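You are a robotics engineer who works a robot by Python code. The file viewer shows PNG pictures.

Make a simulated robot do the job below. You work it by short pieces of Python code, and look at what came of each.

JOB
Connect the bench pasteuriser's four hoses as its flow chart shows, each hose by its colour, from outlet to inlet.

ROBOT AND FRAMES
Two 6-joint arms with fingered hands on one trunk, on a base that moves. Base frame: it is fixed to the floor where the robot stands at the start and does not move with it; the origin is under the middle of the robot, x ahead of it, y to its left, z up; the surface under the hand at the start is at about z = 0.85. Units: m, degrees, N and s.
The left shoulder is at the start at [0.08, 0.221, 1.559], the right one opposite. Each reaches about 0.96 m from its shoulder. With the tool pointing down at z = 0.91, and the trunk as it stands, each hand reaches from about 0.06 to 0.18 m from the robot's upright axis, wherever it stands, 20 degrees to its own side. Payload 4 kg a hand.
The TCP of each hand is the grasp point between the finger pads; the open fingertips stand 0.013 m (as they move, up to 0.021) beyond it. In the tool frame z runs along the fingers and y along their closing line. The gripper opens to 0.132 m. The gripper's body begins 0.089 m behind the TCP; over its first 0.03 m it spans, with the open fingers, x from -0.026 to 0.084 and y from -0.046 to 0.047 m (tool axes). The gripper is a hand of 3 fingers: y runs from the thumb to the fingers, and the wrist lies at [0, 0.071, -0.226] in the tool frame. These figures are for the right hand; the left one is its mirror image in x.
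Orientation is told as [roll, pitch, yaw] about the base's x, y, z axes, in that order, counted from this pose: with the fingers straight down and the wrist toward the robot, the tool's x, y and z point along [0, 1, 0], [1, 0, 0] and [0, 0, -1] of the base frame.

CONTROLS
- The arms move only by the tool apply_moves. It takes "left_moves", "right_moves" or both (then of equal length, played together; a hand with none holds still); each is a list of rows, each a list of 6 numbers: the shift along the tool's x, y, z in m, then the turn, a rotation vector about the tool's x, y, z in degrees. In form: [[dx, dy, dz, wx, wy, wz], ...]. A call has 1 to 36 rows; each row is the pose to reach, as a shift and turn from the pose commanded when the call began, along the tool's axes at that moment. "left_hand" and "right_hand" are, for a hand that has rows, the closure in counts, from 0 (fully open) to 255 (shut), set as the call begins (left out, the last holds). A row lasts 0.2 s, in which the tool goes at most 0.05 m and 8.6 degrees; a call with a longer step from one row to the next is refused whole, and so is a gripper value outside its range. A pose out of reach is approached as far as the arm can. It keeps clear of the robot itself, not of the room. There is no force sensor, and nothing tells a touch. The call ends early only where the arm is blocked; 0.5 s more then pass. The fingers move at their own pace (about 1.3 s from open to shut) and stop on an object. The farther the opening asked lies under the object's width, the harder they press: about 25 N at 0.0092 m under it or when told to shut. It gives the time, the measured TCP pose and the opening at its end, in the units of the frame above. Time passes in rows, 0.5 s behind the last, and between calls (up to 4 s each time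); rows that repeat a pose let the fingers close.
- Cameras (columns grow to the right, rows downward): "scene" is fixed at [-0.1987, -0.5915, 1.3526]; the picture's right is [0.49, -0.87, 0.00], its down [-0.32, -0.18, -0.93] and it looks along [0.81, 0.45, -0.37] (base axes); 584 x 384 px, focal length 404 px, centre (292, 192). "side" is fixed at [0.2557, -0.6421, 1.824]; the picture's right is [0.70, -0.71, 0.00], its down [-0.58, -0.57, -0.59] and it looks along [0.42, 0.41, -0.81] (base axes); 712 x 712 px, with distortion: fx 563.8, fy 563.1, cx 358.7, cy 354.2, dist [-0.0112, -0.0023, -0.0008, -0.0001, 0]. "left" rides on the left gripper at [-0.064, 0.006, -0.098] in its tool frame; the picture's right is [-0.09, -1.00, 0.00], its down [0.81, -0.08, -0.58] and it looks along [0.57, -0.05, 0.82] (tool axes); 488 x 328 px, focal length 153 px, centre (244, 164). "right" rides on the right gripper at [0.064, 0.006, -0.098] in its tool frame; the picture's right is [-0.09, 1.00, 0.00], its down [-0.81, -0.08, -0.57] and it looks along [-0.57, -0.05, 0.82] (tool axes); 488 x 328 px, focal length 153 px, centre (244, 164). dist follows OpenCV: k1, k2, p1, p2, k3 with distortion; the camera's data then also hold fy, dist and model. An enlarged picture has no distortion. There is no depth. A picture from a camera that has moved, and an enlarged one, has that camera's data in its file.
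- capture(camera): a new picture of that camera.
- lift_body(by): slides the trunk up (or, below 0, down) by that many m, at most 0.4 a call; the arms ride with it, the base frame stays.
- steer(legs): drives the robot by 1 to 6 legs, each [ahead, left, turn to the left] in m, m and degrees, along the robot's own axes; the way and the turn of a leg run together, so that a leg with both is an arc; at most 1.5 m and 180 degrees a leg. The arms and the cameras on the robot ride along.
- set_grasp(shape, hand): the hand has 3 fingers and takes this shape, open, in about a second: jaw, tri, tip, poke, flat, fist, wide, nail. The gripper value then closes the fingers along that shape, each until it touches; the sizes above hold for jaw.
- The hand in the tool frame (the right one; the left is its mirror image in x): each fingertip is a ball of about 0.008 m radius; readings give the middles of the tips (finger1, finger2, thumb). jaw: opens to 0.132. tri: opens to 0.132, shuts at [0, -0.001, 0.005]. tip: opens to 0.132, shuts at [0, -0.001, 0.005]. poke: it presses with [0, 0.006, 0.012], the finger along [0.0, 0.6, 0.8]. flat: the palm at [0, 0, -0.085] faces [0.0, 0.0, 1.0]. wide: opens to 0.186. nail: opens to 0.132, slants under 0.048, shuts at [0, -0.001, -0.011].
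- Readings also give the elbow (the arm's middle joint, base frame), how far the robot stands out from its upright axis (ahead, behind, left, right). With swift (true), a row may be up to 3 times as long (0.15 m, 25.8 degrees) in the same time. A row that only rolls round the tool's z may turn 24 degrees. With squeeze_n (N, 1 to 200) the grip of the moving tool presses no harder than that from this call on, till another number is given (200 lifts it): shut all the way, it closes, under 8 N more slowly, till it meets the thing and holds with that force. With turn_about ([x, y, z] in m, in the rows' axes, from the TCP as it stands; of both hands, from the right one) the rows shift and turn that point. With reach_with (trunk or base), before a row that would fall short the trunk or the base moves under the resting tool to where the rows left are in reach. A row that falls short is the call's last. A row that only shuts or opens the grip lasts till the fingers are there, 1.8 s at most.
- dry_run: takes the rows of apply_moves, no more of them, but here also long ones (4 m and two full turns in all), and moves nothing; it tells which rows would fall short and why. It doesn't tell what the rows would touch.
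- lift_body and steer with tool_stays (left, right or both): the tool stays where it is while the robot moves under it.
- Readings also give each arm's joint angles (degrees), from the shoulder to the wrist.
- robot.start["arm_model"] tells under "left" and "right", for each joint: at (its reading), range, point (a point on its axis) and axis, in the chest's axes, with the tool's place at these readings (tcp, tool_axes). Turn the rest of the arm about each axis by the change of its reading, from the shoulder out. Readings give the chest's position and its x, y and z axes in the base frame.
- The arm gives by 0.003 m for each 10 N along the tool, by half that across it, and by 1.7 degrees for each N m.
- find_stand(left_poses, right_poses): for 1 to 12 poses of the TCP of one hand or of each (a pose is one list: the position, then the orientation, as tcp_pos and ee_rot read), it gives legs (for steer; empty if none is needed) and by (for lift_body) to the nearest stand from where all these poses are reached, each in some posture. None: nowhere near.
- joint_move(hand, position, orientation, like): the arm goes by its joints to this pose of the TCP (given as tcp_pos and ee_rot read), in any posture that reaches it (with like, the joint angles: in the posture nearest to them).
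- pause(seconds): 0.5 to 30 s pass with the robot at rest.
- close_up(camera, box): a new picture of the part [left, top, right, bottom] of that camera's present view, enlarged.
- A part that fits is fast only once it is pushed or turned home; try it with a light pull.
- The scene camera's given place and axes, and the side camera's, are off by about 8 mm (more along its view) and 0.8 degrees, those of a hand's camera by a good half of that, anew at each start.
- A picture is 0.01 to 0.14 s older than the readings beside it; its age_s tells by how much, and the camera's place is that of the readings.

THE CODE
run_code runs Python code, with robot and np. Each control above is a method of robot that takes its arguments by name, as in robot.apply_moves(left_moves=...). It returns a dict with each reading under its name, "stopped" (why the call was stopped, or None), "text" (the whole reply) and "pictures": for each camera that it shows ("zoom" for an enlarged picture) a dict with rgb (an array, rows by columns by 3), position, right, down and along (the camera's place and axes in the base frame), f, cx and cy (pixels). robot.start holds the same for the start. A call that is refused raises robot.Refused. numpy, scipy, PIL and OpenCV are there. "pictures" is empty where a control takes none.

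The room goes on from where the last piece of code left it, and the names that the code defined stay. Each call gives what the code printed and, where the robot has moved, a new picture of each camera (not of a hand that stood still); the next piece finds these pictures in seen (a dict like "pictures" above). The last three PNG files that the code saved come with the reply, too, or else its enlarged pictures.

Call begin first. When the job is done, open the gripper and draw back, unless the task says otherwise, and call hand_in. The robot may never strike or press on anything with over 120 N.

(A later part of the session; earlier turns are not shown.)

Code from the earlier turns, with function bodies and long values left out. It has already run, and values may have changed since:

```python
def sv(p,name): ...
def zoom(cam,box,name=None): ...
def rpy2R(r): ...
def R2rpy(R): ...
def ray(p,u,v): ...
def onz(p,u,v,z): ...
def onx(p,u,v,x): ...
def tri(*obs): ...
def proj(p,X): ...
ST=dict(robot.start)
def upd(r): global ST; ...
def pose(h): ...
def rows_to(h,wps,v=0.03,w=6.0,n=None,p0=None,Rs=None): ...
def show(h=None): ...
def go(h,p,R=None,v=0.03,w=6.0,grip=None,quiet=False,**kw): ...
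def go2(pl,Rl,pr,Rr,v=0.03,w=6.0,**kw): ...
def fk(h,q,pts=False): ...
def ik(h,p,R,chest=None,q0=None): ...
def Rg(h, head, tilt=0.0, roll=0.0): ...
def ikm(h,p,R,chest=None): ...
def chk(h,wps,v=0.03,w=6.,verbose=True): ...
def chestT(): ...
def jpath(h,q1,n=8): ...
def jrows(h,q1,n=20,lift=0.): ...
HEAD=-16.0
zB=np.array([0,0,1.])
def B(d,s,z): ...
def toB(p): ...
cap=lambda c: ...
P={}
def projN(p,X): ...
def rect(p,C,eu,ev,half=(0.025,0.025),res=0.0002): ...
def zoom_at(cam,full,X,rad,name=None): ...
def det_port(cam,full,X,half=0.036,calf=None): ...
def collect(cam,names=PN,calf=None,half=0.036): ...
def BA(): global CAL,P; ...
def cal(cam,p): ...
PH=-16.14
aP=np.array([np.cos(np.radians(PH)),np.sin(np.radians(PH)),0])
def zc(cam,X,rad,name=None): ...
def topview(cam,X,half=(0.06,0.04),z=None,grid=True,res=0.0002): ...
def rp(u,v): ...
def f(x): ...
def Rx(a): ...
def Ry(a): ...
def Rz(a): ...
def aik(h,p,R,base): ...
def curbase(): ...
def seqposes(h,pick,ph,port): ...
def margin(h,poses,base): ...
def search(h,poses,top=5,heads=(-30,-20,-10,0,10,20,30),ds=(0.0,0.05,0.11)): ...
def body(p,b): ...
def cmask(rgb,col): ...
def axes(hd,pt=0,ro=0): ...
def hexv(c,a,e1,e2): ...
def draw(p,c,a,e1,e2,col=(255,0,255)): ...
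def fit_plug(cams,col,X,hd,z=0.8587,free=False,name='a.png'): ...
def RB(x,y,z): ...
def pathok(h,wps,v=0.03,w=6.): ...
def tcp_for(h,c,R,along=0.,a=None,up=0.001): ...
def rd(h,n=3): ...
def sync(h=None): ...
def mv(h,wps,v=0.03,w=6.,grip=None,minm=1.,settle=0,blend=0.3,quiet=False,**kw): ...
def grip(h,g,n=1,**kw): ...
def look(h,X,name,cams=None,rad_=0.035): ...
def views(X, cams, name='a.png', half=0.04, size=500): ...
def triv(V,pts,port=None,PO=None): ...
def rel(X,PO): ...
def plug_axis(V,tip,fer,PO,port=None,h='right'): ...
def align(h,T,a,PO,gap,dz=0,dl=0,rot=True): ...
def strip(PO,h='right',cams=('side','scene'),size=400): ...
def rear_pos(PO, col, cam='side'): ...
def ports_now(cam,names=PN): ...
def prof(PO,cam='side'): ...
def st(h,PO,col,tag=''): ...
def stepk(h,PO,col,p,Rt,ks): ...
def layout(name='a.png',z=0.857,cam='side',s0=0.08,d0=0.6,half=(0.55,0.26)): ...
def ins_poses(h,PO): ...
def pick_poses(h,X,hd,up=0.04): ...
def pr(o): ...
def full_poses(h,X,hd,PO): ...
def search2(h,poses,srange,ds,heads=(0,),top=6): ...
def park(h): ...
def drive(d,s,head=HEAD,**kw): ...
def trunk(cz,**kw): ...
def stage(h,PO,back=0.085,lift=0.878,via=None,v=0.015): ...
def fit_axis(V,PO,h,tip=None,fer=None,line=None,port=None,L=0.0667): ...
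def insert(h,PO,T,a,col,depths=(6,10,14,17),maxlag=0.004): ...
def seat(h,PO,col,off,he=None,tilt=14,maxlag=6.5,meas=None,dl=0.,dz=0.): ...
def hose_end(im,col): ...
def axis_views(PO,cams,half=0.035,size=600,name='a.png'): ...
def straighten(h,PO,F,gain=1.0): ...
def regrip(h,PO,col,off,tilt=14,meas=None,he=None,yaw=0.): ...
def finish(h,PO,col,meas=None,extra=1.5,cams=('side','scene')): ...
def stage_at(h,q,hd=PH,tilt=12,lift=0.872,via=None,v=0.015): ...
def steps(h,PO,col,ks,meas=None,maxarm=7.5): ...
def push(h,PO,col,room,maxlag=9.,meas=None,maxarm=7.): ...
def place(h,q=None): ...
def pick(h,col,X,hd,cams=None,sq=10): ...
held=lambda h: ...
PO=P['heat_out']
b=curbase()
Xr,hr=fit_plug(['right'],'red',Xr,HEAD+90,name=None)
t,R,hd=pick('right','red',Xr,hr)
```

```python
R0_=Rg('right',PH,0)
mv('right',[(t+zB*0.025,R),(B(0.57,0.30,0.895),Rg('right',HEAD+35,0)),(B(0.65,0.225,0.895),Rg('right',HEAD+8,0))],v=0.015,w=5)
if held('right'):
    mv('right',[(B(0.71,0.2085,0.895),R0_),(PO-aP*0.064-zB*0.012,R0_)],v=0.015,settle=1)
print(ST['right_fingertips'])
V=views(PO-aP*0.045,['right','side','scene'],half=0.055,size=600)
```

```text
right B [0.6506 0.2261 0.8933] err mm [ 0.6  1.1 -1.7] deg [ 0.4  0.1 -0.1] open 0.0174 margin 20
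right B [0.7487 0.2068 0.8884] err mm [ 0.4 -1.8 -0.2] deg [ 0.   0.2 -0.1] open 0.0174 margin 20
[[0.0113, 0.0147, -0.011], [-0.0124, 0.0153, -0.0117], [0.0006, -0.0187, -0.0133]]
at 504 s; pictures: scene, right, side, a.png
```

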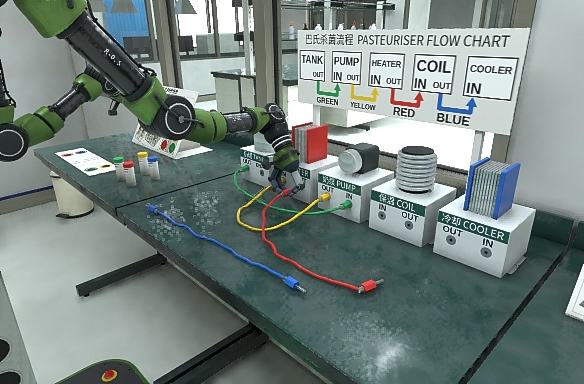

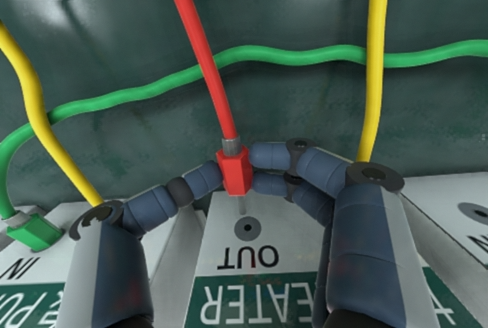

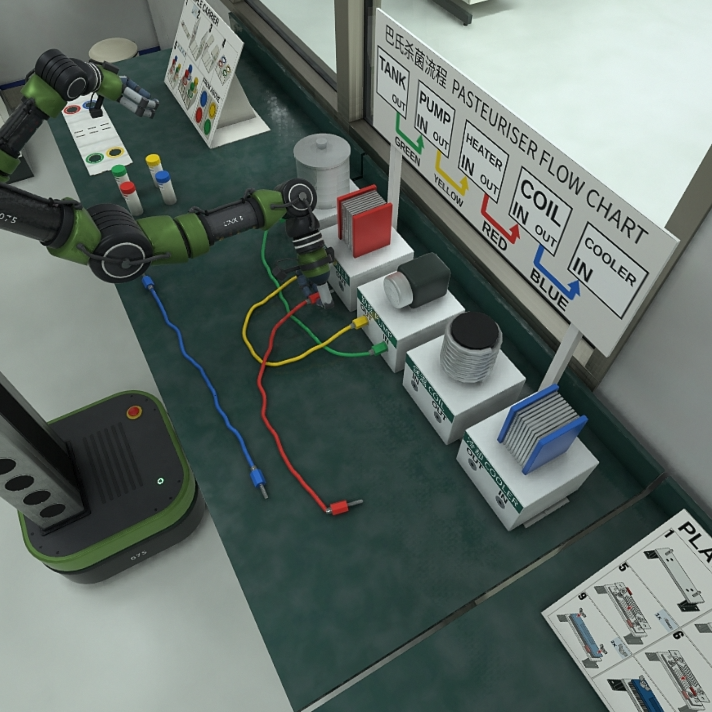

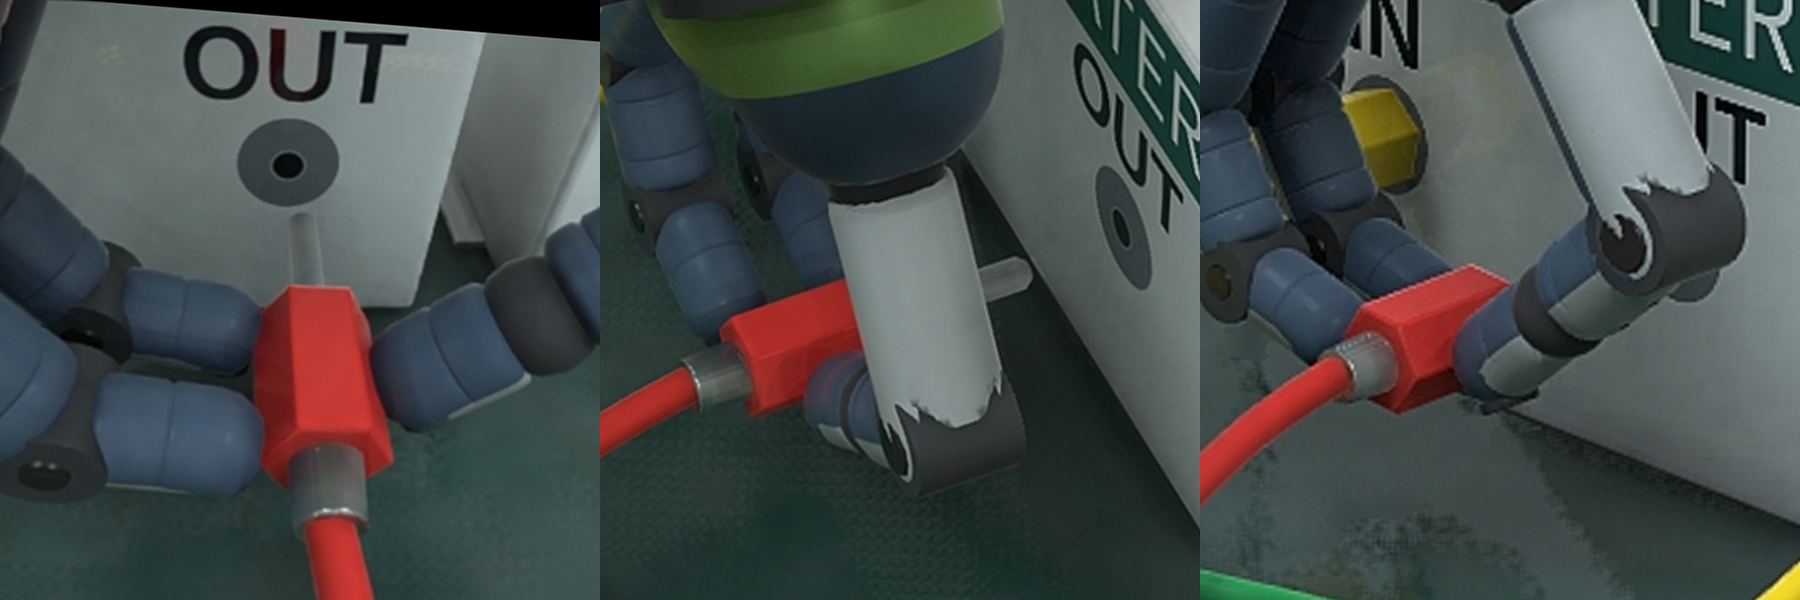

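```python
T,a=fit_axis(V,PO,'right',tip=[(303,222),(423,272),None],fer=[(331,526),(91,387),(134,378)],port=[(288,165),(523,228),None])
pt,Rt=align('right',T,a,PO,0.005);print(R2rpy(Rt))
mv('right',[(pt-aP*0.005,Rt),(pt,Rt)],v=0.005,w=3,settle=1,blend=0)
V=views(PO-aP*0.035,['right','side'],half=0.045,size=750)
```

```text
tip [-21.   -2.1  -0.6] yaw,pitch [-0.3  1.5] dL -0.4 res 0.76 tool [-0.0425 -0.0002 -0.0118] [-0.9995 -0.0033 -0.0305]
[ 1.609  -0.0029 74.0925]
right B [0.7653 0.2085 0.8909] err mm [ 1.1 -1.4  0.6] deg [ 0.3 -0.2 -0.2] open 0.0174 margin 22
at 505 s; pictures: scene, right, side, a.png
```

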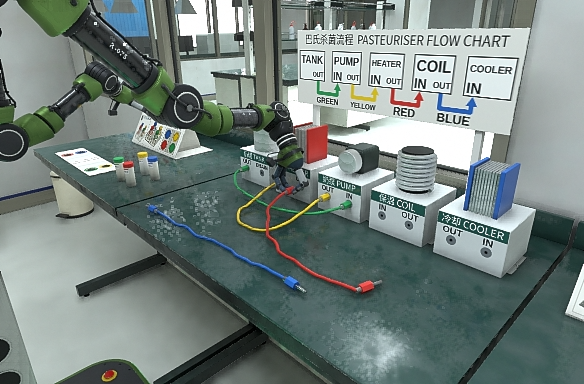

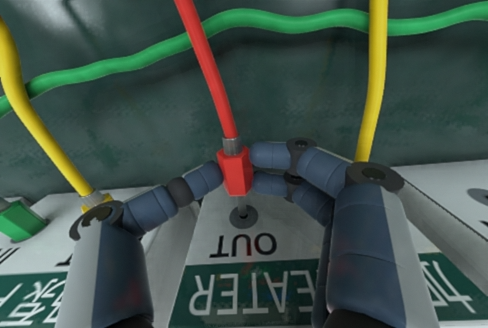

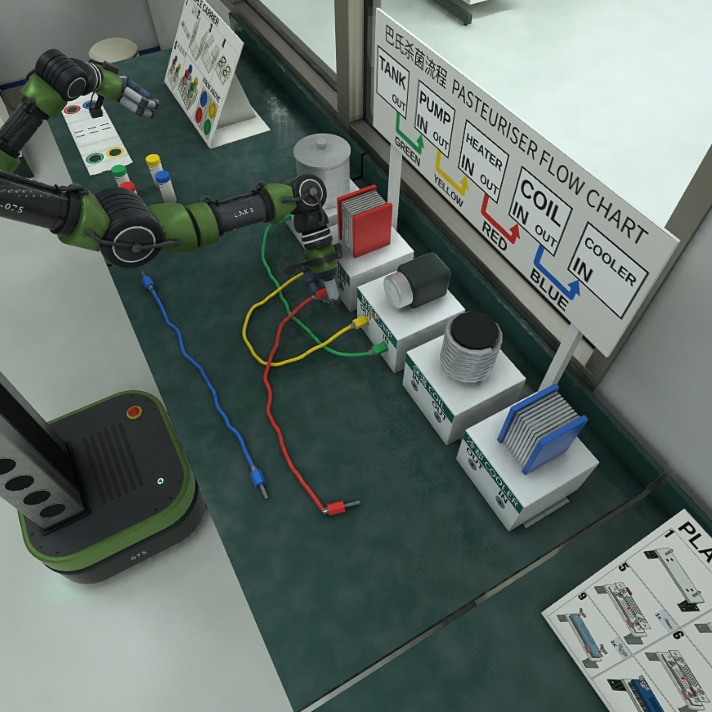

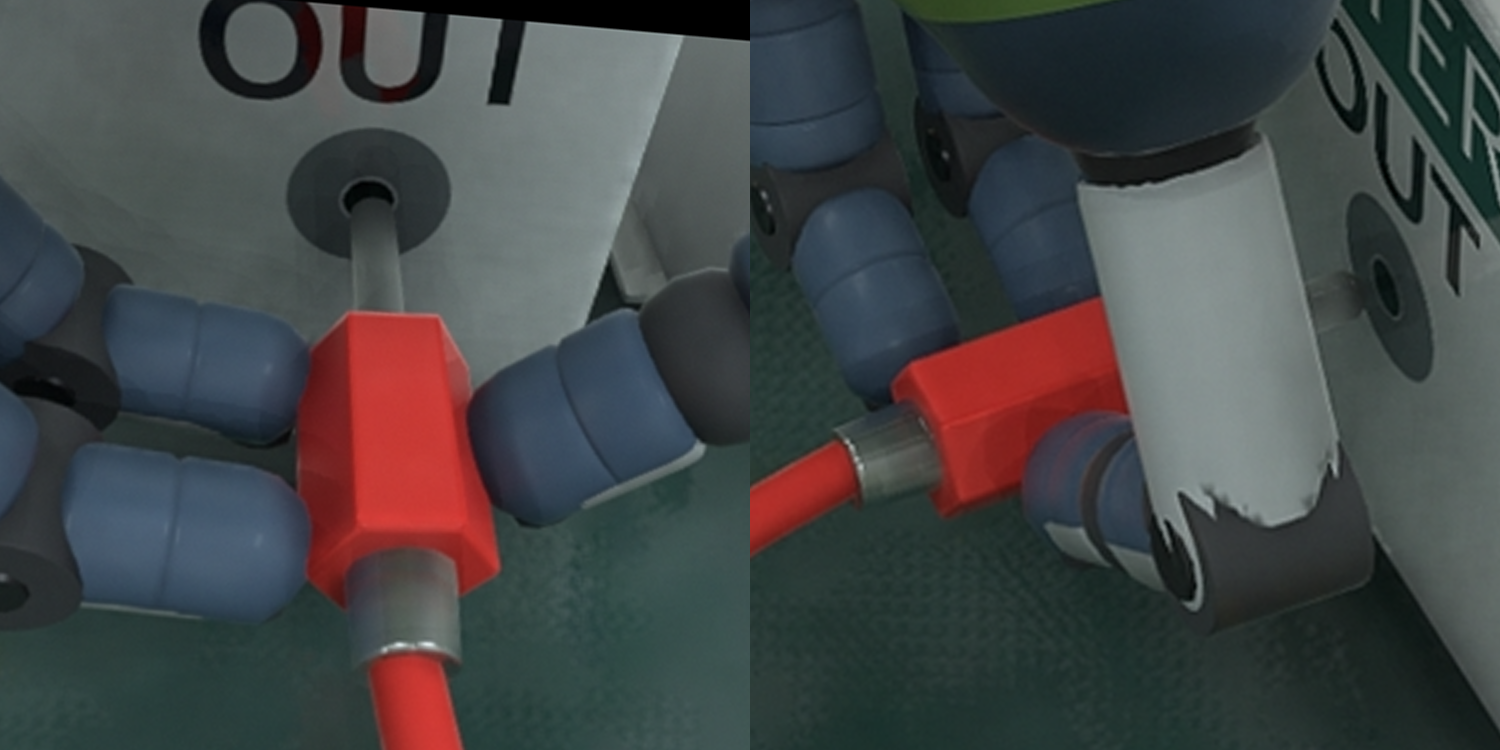

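```python
T,a=fit_axis(V,PO,'right',tip=[(373,216),(600,294)],fer=[(406,669),(99,468)],port=[(369,197),(635,287)])
insert('right',PO,T,a,'red',depths=(6,10,13,16))
V=axis_views(PO,['right','side'],size=600)
```

```text
tip [-4.7 -0.1  0.6] yaw,pitch [-0.   0.3] dL -0.2 res 0.37 tool [-0.0421  0.     -0.0114] [-0.9996 -0.001  -0.0297]
depth 6 lag [ 0.9  0.4 -1.4] hose end (np.float64(-60.9), np.float64(-0.9))
depth 10 lag [ 1.5 -0.8 -1.7] hose end (np.float64(-57.0), np.float64(-1.6))
depth 13 lag [ 2.9 -0.9 -0.9] hose end (np.float64(-55.6), np.float64(-1.1))
depth 16 lag [ 2.2 -0.4 -2. ] hose end (np.float64(-52.0), np.float64(-1.0))
at 509 s; pictures: scene, right, side, a.png
```

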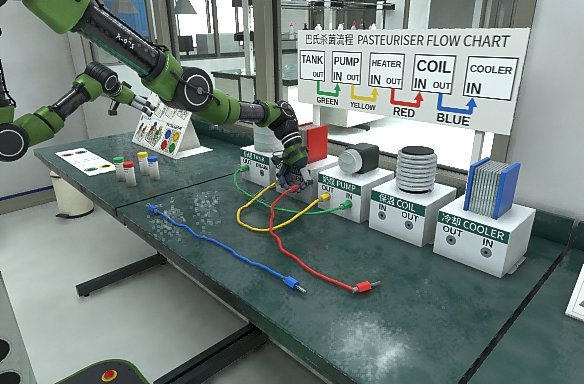

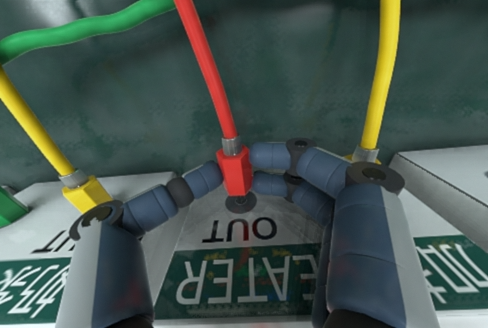

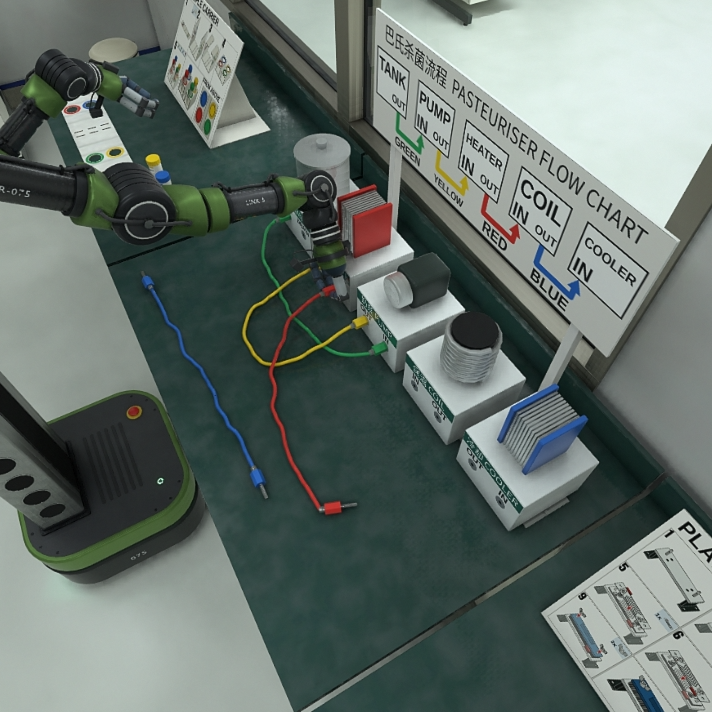

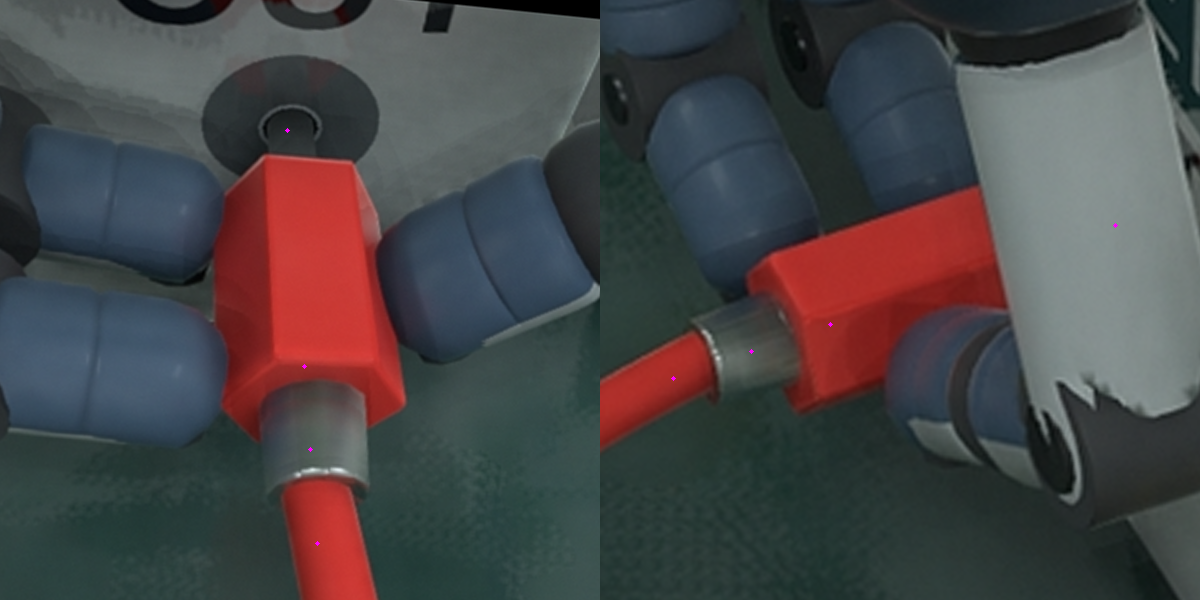

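```python
steps('right',PO,'red',[1.5])
room=regrip('right',PO,'red',-4,tilt=7)
he=push('right',PO,'red',room)
V=axis_views(PO,['right','side'],size=600)
```

```text
1.5 (np.float64(-50.1), np.float64(-1.2)) [ 1.1 -0.4  0.9] 0.0177
grip 203 0.0261 [[0.012, 0.0215, -0.0111], [-0.0129, 0.0215, -0.011], [-0.0005, -0.022, -0.0119]]
right B [0.7823 0.2093 0.8886] err mm [-0.8  0.8 -0.1] deg [ 0.2 -0.2  0. ] open 0.0271 margin 27
grip 255 0.0164 [[0.0115, 0.014, -0.0124], [-0.0124, 0.0163, -0.0109], [0.0, -0.0163, -0.0124]]
he -49.7 now (np.float64(-49.7), np.float64(0.3))
start -49.7 lag0 0.2
1.5 hose end -49.7 0.7 lag 1.7 arm [ 1.5  1.1 -1. ] 0.0164
3.0 hose end -49.5 0.8 lag 3.0 arm [1.8 0.7 0.4] 0.0164
4.5 hose end -48.9 0.7 lag 3.9 arm [2.8 0.7 0.3] 0.0164
6.0 hose end -48.6 0.8 lag 5.1 arm [3.5 1.5 1. ] 0.0164
7.5 hose end -47.4 0.8 lag 5.4 arm [ 3.7 -0.8  1.7] 0.0164
9.0 hose end -47.2 0.8 lag 6.7 arm [ 4.9 -0.8  1.6] 0.0164
9.8 hose end -44.4 0.6 lag 4.7 arm [2.6 1.6 1.3] 0.0163
11.3 hose end -43.6 0.7 lag 5.4 arm [3.7 0.1 1.1] 0.0163
12.8 hose end -42.7 0.7 lag 6.0 arm [ 4.8 -0.   0.6] 0.016
13.6 hose end -41.9 0.6 lag 6.0 arm [ 4.2 -0.3  0.2] 0.0154
14.4 hose end -40.4 0.6 lag 5.3 arm [3.7 0.3 0.2] 0.0151
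15.9 hose end -39.9 0.6 lag 6.3 arm [4.7 0.1 0.4] 0.0153
at 521 s; pictures: scene, right, side, a.png
```

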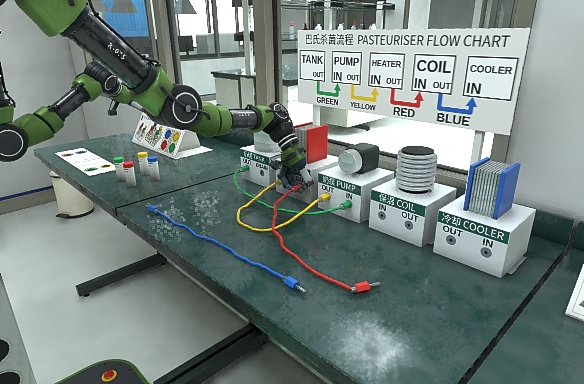

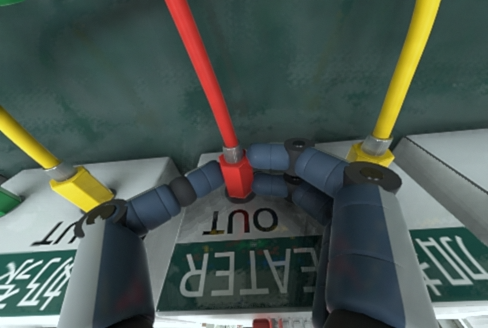

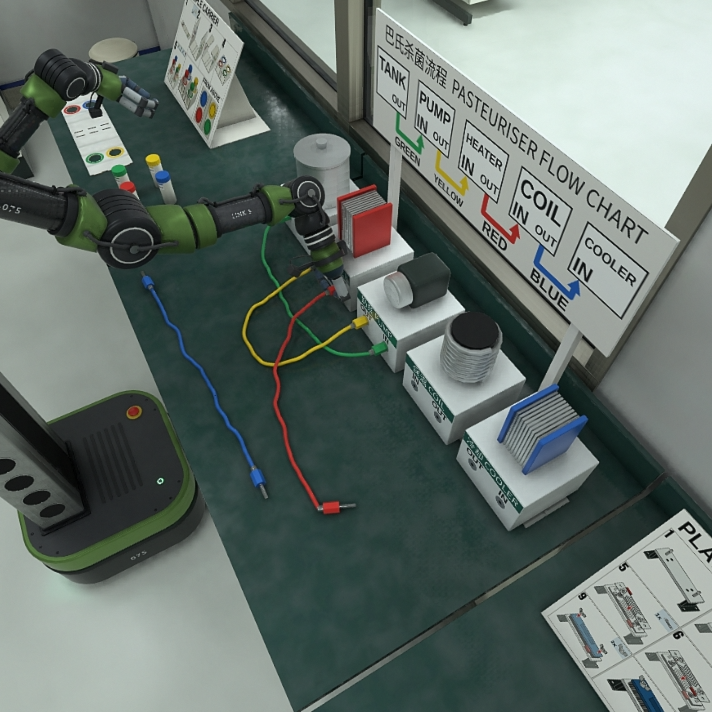

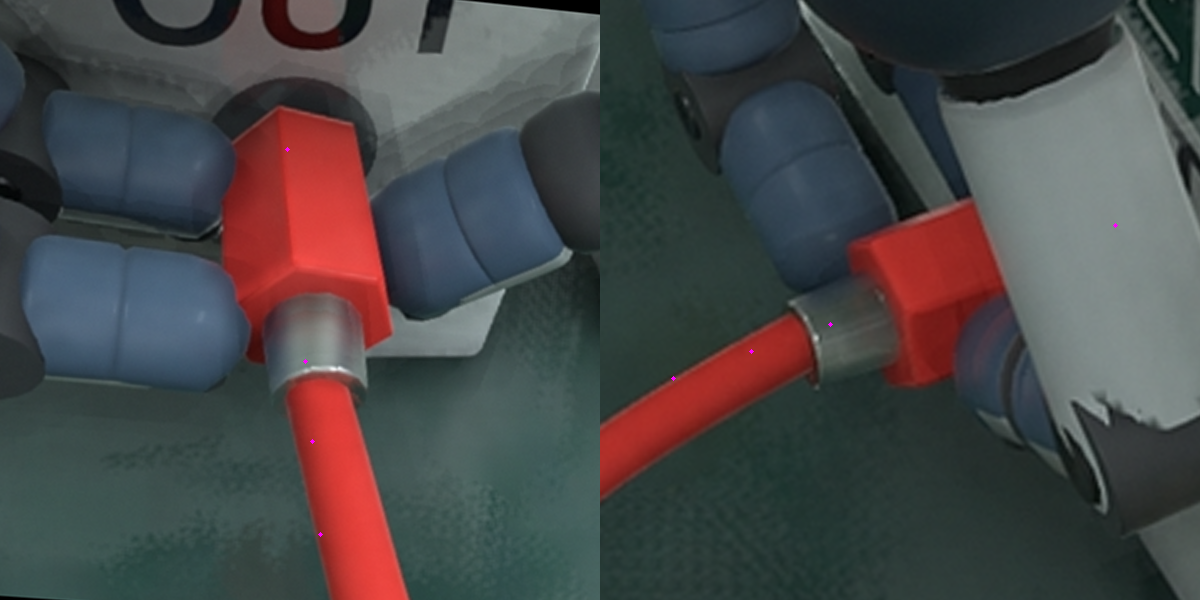

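```python
room=regrip('right',PO,'red',-8.5,tilt=11)
he=push('right',PO,'red',room)
if he>-37.6: finish('right',PO,'red')
else: V=axis_views(PO,['right','side'],size=600)
```

```text
grip 203 0.026 [[0.0123, 0.0206, -0.0115], [-0.0115, 0.0215, -0.0109], [-0.0004, -0.0215, -0.0114]]
right B [0.7897 0.2074 0.8894] err mm [ 0.4 -1.1  0.5] deg [-0.1  0.   0.1] open 0.0271 margin 31
grip 255 0.0136 [[0.0121, 0.0118, -0.0122], [-0.0119, 0.0159, -0.0111], [0.0, -0.0139, -0.0135]]
he -39.8 now (np.float64(-39.9), np.float64(-1.0))
start -39.9 lag0 1.4
1.5 hose end -39.9 -1.0 lag 2.9 arm [2.8 0.1 0.7] 0.0136
3.0 hose end -40.1 -0.8 lag 4.6 arm [2.1 0.  0.5] 0.0136
4.5 hose end -40.1 -0.8 lag 6.1 arm [ 3.4 -0.   0.6] 0.0137
5.3 hose end -39.6 -0.6 lag 6.4 arm [4.8 0.6 1. ] 0.0137
6.1 hose end -39.2 -0.6 lag 6.8 arm [5.3 0.6 1. ] 0.0137
6.9 hose end -38.1 -0.6 lag 6.5 arm [ 4.2 -0.1  2.5] 0.0137
7.7 hose end -37.3 -0.6 lag 6.5 arm [3.8 0.4 1.7] 0.0137
1.5 (np.float64(-37.2), np.float64(-0.6)) [5.2 0.4 1.8]
-3.8 (np.float64(-37.1), np.float64(-0.6)) [0.3 0.5 1.6]
-5.0 (np.float64(-37.0), np.float64(-0.8)) [-0.7  0.5  1.2]
-1.8 (np.float64(-37.0), np.float64(-0.8)) [ 2.6 -0.5  1.4]
-3.8 (np.float64(-37.0), np.float64(-0.8)) [ 0.6 -0.5  1.4]
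grip 198 0.0302 [[0.0122, 0.0228, -0.0111], [-0.0123, 0.0226, -0.0111], [-0.0008, -0.0236, -0.0122]]
right B [0.7315 0.2085 0.9475] err mm [-1.7 -0.2 -1.4] deg [0. 0. 0.] open 0.03 margin 21
free (np.float64(-36.9), np.float64(-0.4))
at 536 s; pictures: scene, right, side, a.png
```

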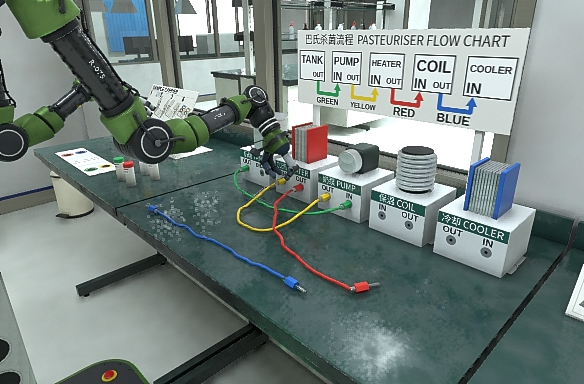

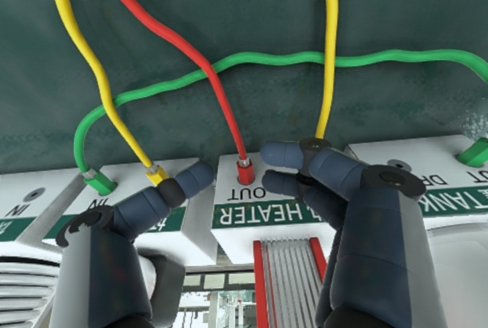

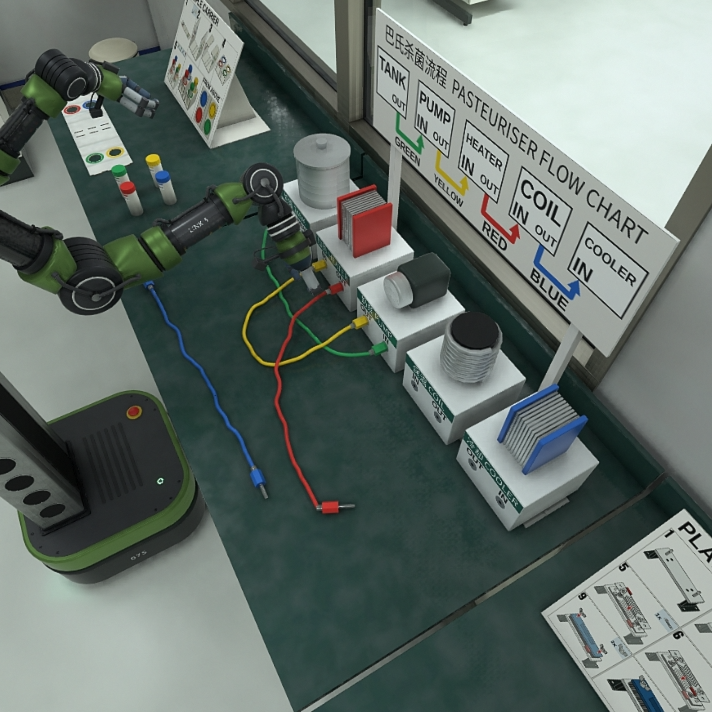

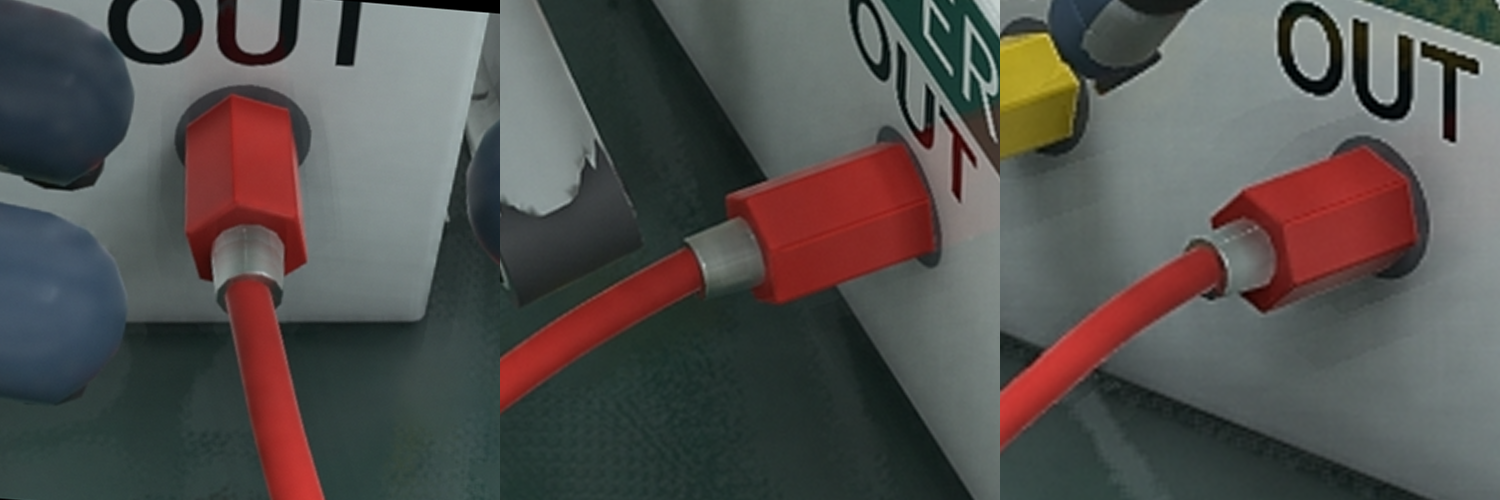

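```python
trunk(1.52)
mv('right',[(RB(0.48,-0.28,1.0),Rg('right',HEAD,10))],grip=170)
layout('c.png')
Xr=onz(cal('side',cap('side')),331,507,0.859);print(toB(Xr));PO=P['coil_in']
Xr,hr=fit_plug(['side'],'red',Xr,HEAD-20,name='b.png')
search2('right',full_poses('right',Xr,hr,PO),np.arange(-0.1,0.22,0.03),(0.16,))
drive(0.16,0.10)
mv('right',[(Xr+zB*0.05,Rg('right',hr,0))],settle=1)
Xr,hr=fit_plug(['right'],'red',Xr,hr)
```

```text
chest z 1.5196
right B [0.5795 0.1688 1.    ] err mm [ 2.6 -0.1  0. ] deg [ 0.1 -0.5 -0. ] open 0.0437 margin 17
[ 0.5621 -0.2141  0.859 ]
red B [ 0.5608 -0.2138  0.8587] head,pitch,roll [-42.5299  -0.008   -7.1428] rms mm 0.48
[(19.9, 0.16, 0.2, 0.0, 1.54), (17.0, 0.16, 0.2, 0.0, 1.58), (17.0, 0.16, 0.17, 0.0, 1.54), (16.6, 0.16, 0.17, 0.0, 1.58), (15.1, 0.16, 0.14, 0.0, 1.58), (14.8, 0.16, 0.2, 0.0, 1.5)]
base [0.1644 0.0986 0.    ] -15.9
right B [ 0.5615 -0.2128  0.9098] err mm [0.7 1.  1.1] deg [-0.   0.2 -0.1] open 0.0437 margin 7
red B [ 0.5608 -0.213   0.8587] head,pitch,roll [-42.5541  -0.0041   0.1329] rms mm 0.49
at 545 s; pictures: scene, right, left, side, c.png, b.png, a.png
```

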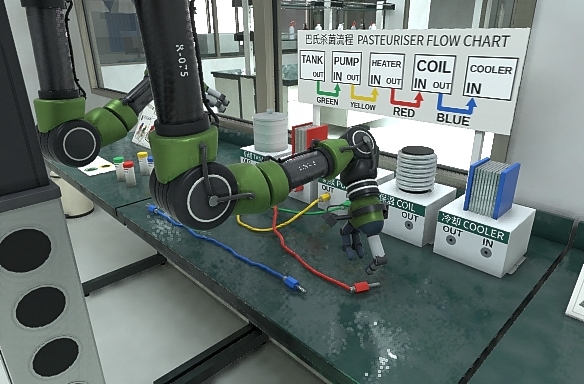

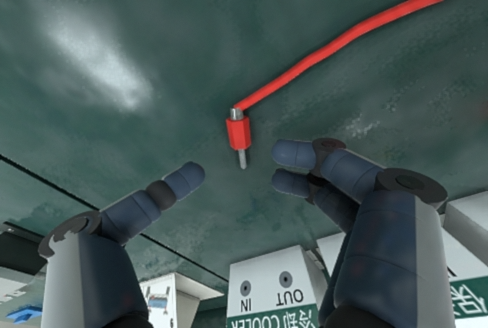

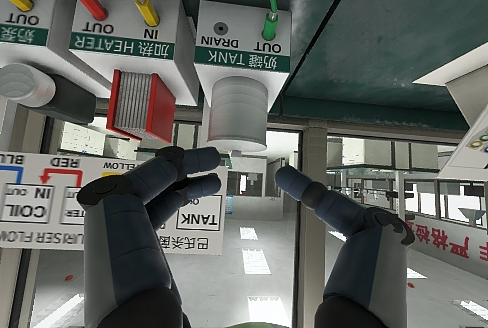

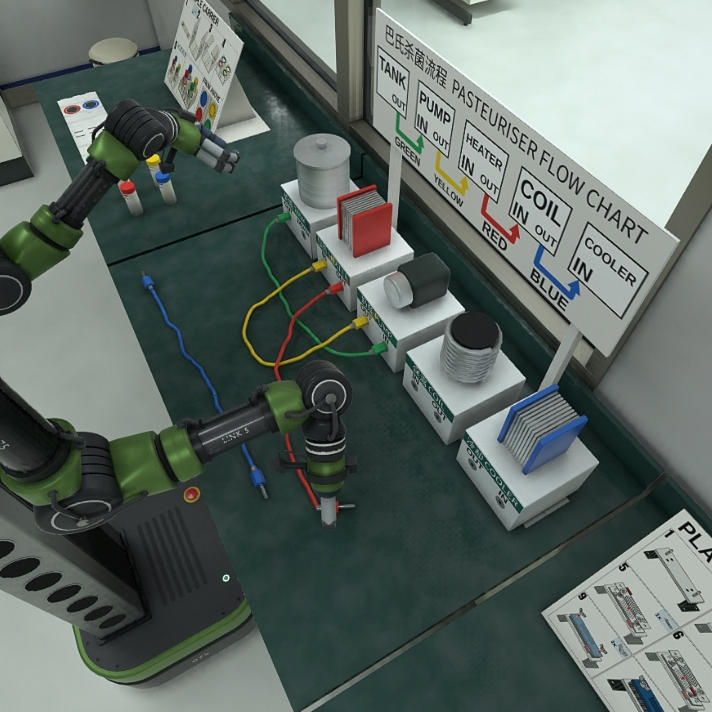

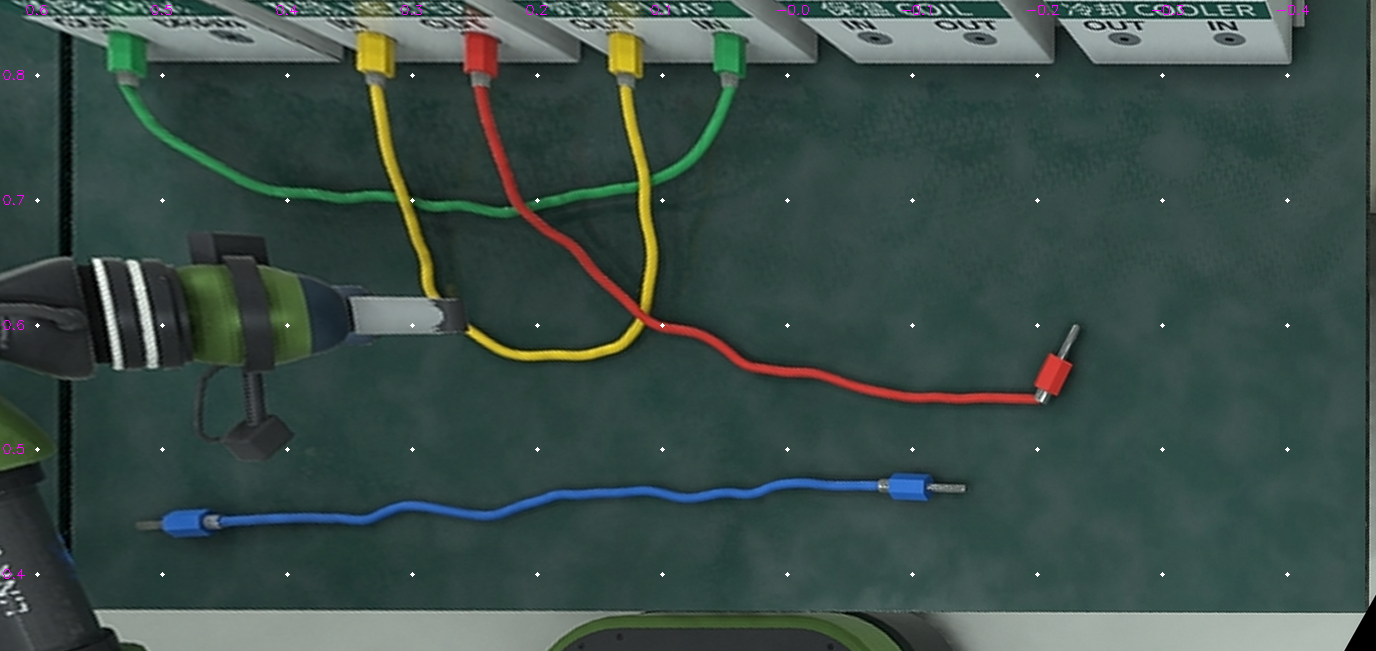

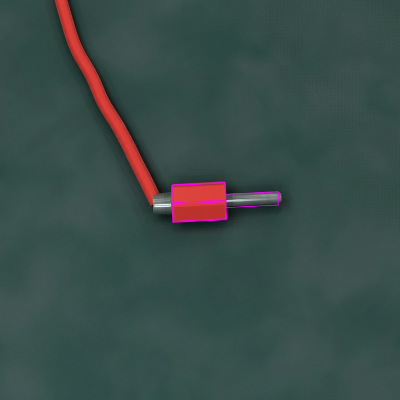

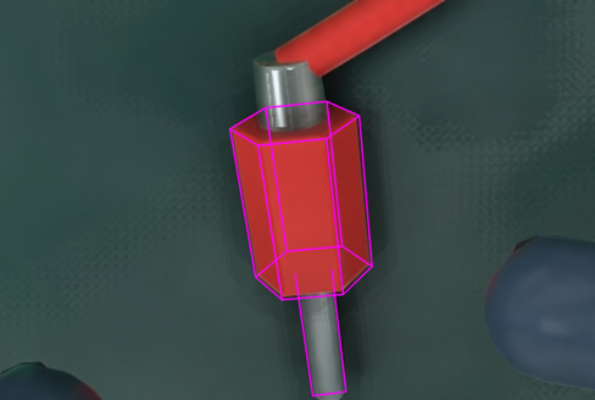

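```python
b=curbase();print([round(margin('right',ins_poses('right',PO),b[:3]+(cz,))) for cz in(1.54,1.52,1.5,1.48)])
t,R,hd=pick('right','red',Xr,hr)
if held('right'):
    R0_=Rg('right',PH,0)
    mv('right',[(t+zB*0.022,R),(B(0.66,-0.14,0.875),Rg('right',HEAD-10,0)),(B(0.71,-0.095,0.885),R0_),(PO-aP*0.064-zB*0.012,R0_)],v=0.015,w=5,settle=1)
    print(ST['right_fingertips'])
    V=views(PO-aP*0.045,['right','side','scene'],half=0.055,size=600,name='c.png')
```

```text
[24, 21, 19, 16]
right B [ 0.5627 -0.2121  0.8841] err mm [ 1.9  0.8 -0.9] deg [ 0.   0.1 -0. ] open 0.0346 margin 10
red B [ 0.5623 -0.215   0.8587] head,pitch,roll [-42.6476  -0.0062  -0.0105] rms mm 0.47
right B [ 0.5609 -0.2165  0.8587] err mm [-1.4 -1.5  0.7] deg [0.1 0.2 0. ] open 0.0344 margin 11
right B [ 0.5635 -0.2167  0.8483] err mm [ 1.3 -1.6  1.8] deg [-0.2  0.1  0. ] open 0.0351 margin 14
grip 255 0.0189 [[0.0117, 0.0164, -0.0105], [-0.0125, 0.0151, -0.0119], [-0.0001, -0.0197, -0.0126]]
right B [ 0.5642 -0.2163  0.8587] err mm [ 1.9 -1.3  0.2] deg [0.  0.2 0. ] open 0.0182 margin 14
grip 255 0.0172 [[0.0118, 0.0155, -0.0114], [-0.0125, 0.0151, -0.0119], [0.0001, -0.018, -0.0128]]
0.016 [[0.0118, 0.0155, -0.0114], [-0.0116, 0.0134, -0.0107], [0.0004, -0.018, -0.0116]]
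right B [ 0.7484 -0.0925  0.887 ] err mm [ 0.8 -0.4 -1.4] deg [ 0.1 -0.1  0. ] open 0.0137 margin 12
[[0.0122, 0.0136, -0.0102], [-0.0117, 0.0113, -0.011], [0.0005, -0.016, -0.0131]]
at 558 s; pictures: scene, right, side, b.png, a.png, c.png
```

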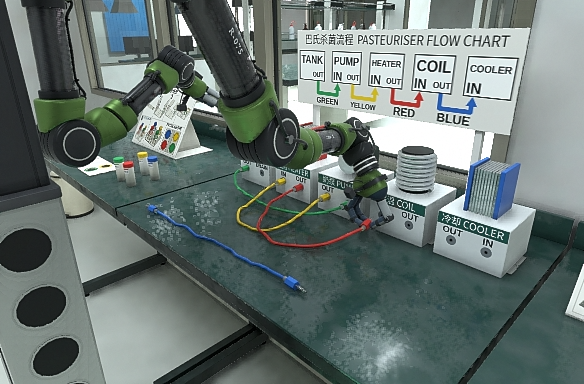

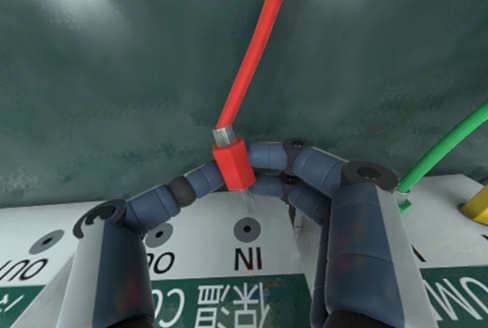

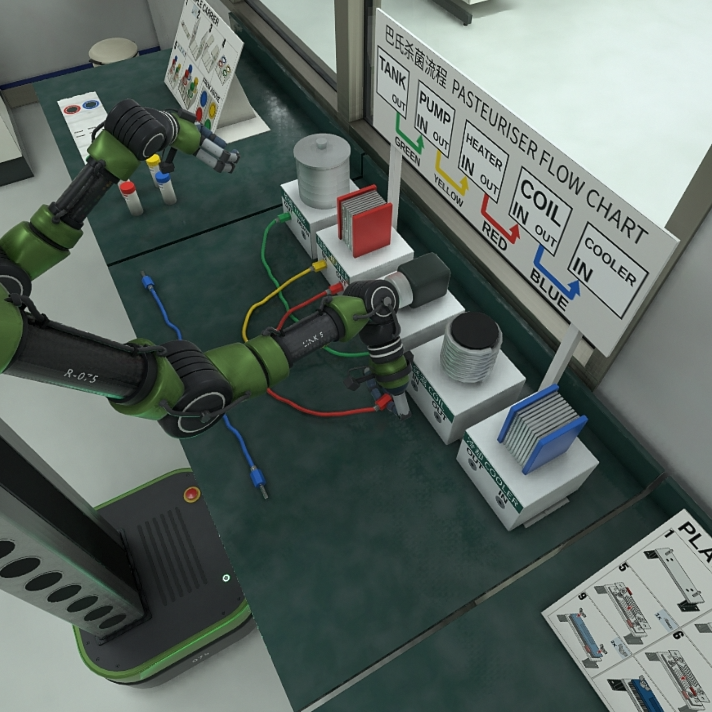

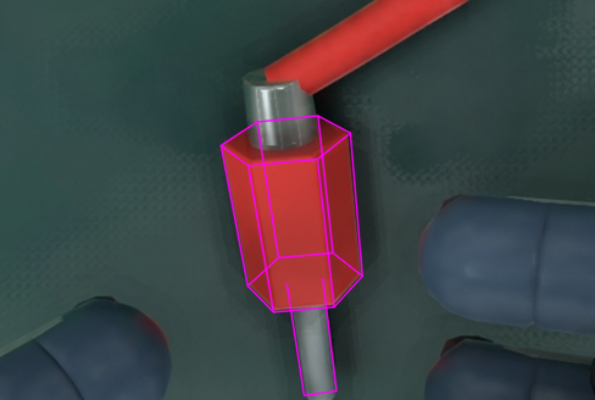

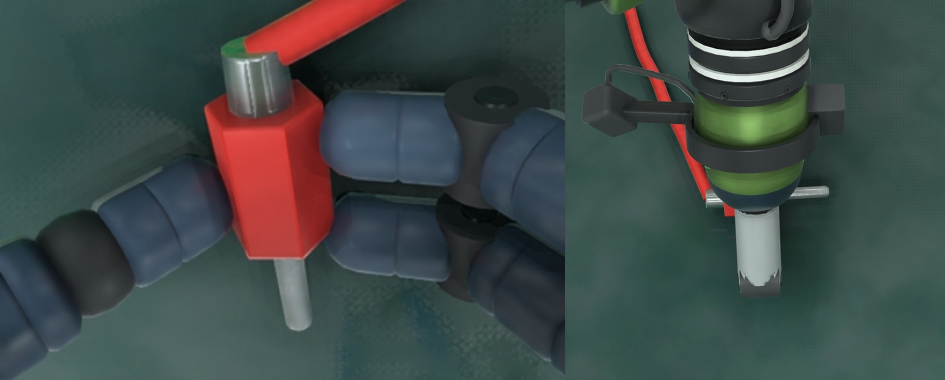

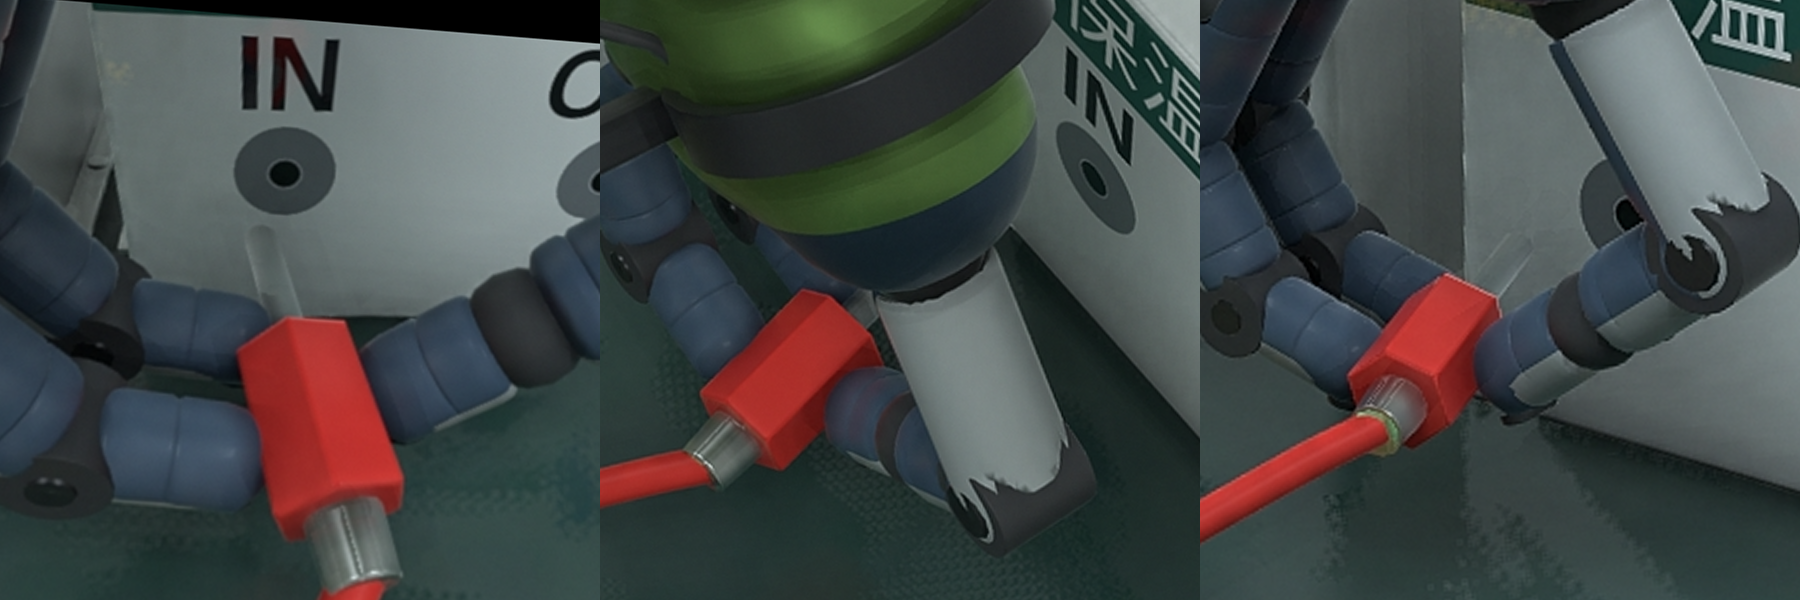

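```python
q=PO-aP*0.095;q[2]=0.868
mv('right',[(q,Rg('right',PH-5,0))],v=0.012)
place('right')
Xr,hr=fit_plug(['right'],'red',np.array([q[0],q[1],0.859]),PH+5)
```

```text
right B [ 0.7163 -0.0911  0.8682] err mm [-0.4  0.9  0.2] deg [-0.  -0.1  0. ] open 0.0137 margin 20
right B [ 0.7166 -0.0929  0.8486] err mm [ 0.1 -1.2  0.1] deg [0. 0. 0.] open 0.013 margin 21
grip 180 0.0421 [[0.0114, 0.0275, -0.0109], [-0.0118, 0.0272, -0.0105], [0.0002, -0.0324, -0.0124]]
right B [ 0.7162 -0.0928  0.908 ] err mm [-0.3 -1.1 -0.5] deg [0. 0. 0.] open 0.0381 margin 15
Traceback (most recent call last):
  File "code103", line 5, in <module>
    Xr,hr=fit_plug(['right'],'red',np.array([q[0],q[1],0.859]),PH+5)
          ~~~~~~~~^^^^^^^^^^^^^^^^^^^^^^^^^^^^^^^^^^^^^^^^^^^^^^^^^^
  File "code20", line 29, in fit_plug
    c0=projN(p,X);i=max(range(1,n),key=lambda i:dt[lab==i].max()-0.15*np.linalg.norm(ce[i]-c0))
                    ~~~^^^^^^^^^^^^^^^^^^^^^^^^^^^^^^^^^^^^^^^^^^^^^^^^^^^^^^^^^^^^^^^^^^^^^^^^
ValueError: max() iterable argument is empty
at 564 s; pictures: scene, right, side, 1600_zoom.png
```

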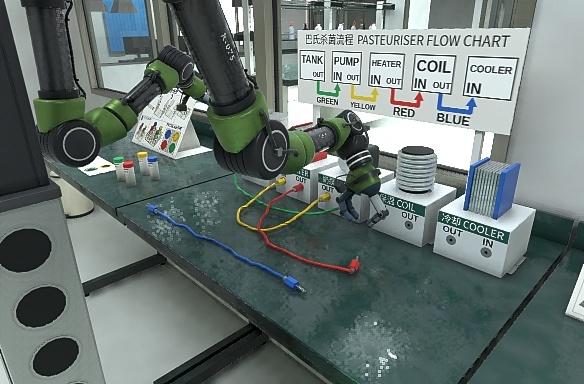

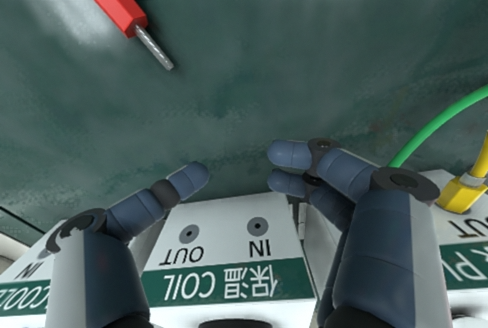

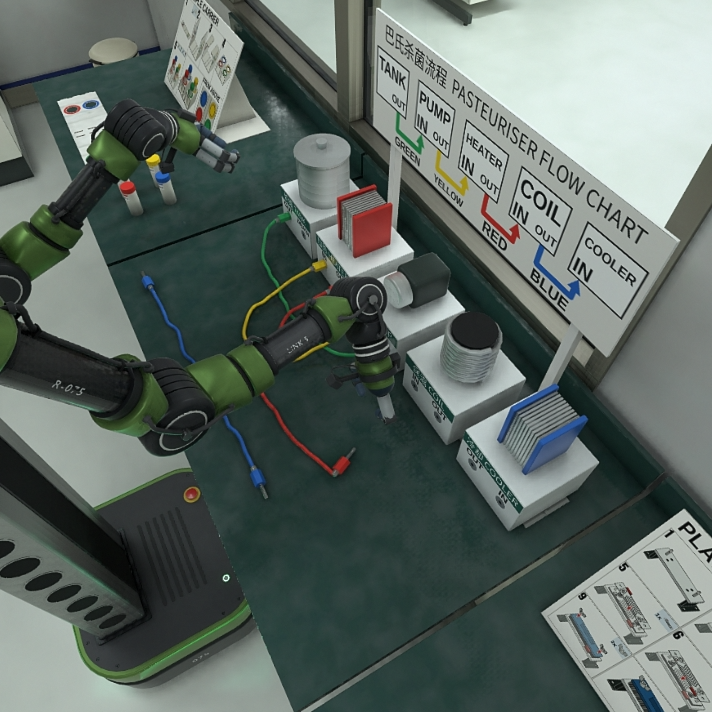

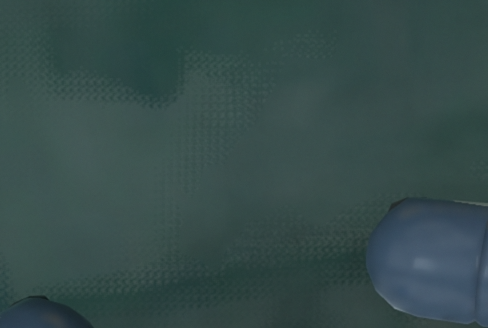

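```python
Xr=onz(cal('side',seen['side']),342,464,0.859)
Xr,hr=fit_plug(['side'],'red',Xr,HEAD+20,name='b.png')
mv('right',[(Xr+zB*0.05,Rg('right',hr,0))],settle=1)
Xr,hr=fit_plug(['right'],'red',Xr,hr)
```

```text
red B [ 0.6158 -0.1527  0.8587] head,pitch,roll [ 8.3324  0.0024 -0.894 ] rms mm 0.4
right B [ 0.618  -0.1511  0.9102] err mm [2.2 1.6 1.5] deg [0.1 0.2 0.2] open 0.0381 margin 17
red B [ 0.6167 -0.1522  0.8587] head,pitch,roll [ 8.8086 -0.0056  0.2095] rms mm 0.55
at 566 s; pictures: scene, right, side, b.png, a.png
```

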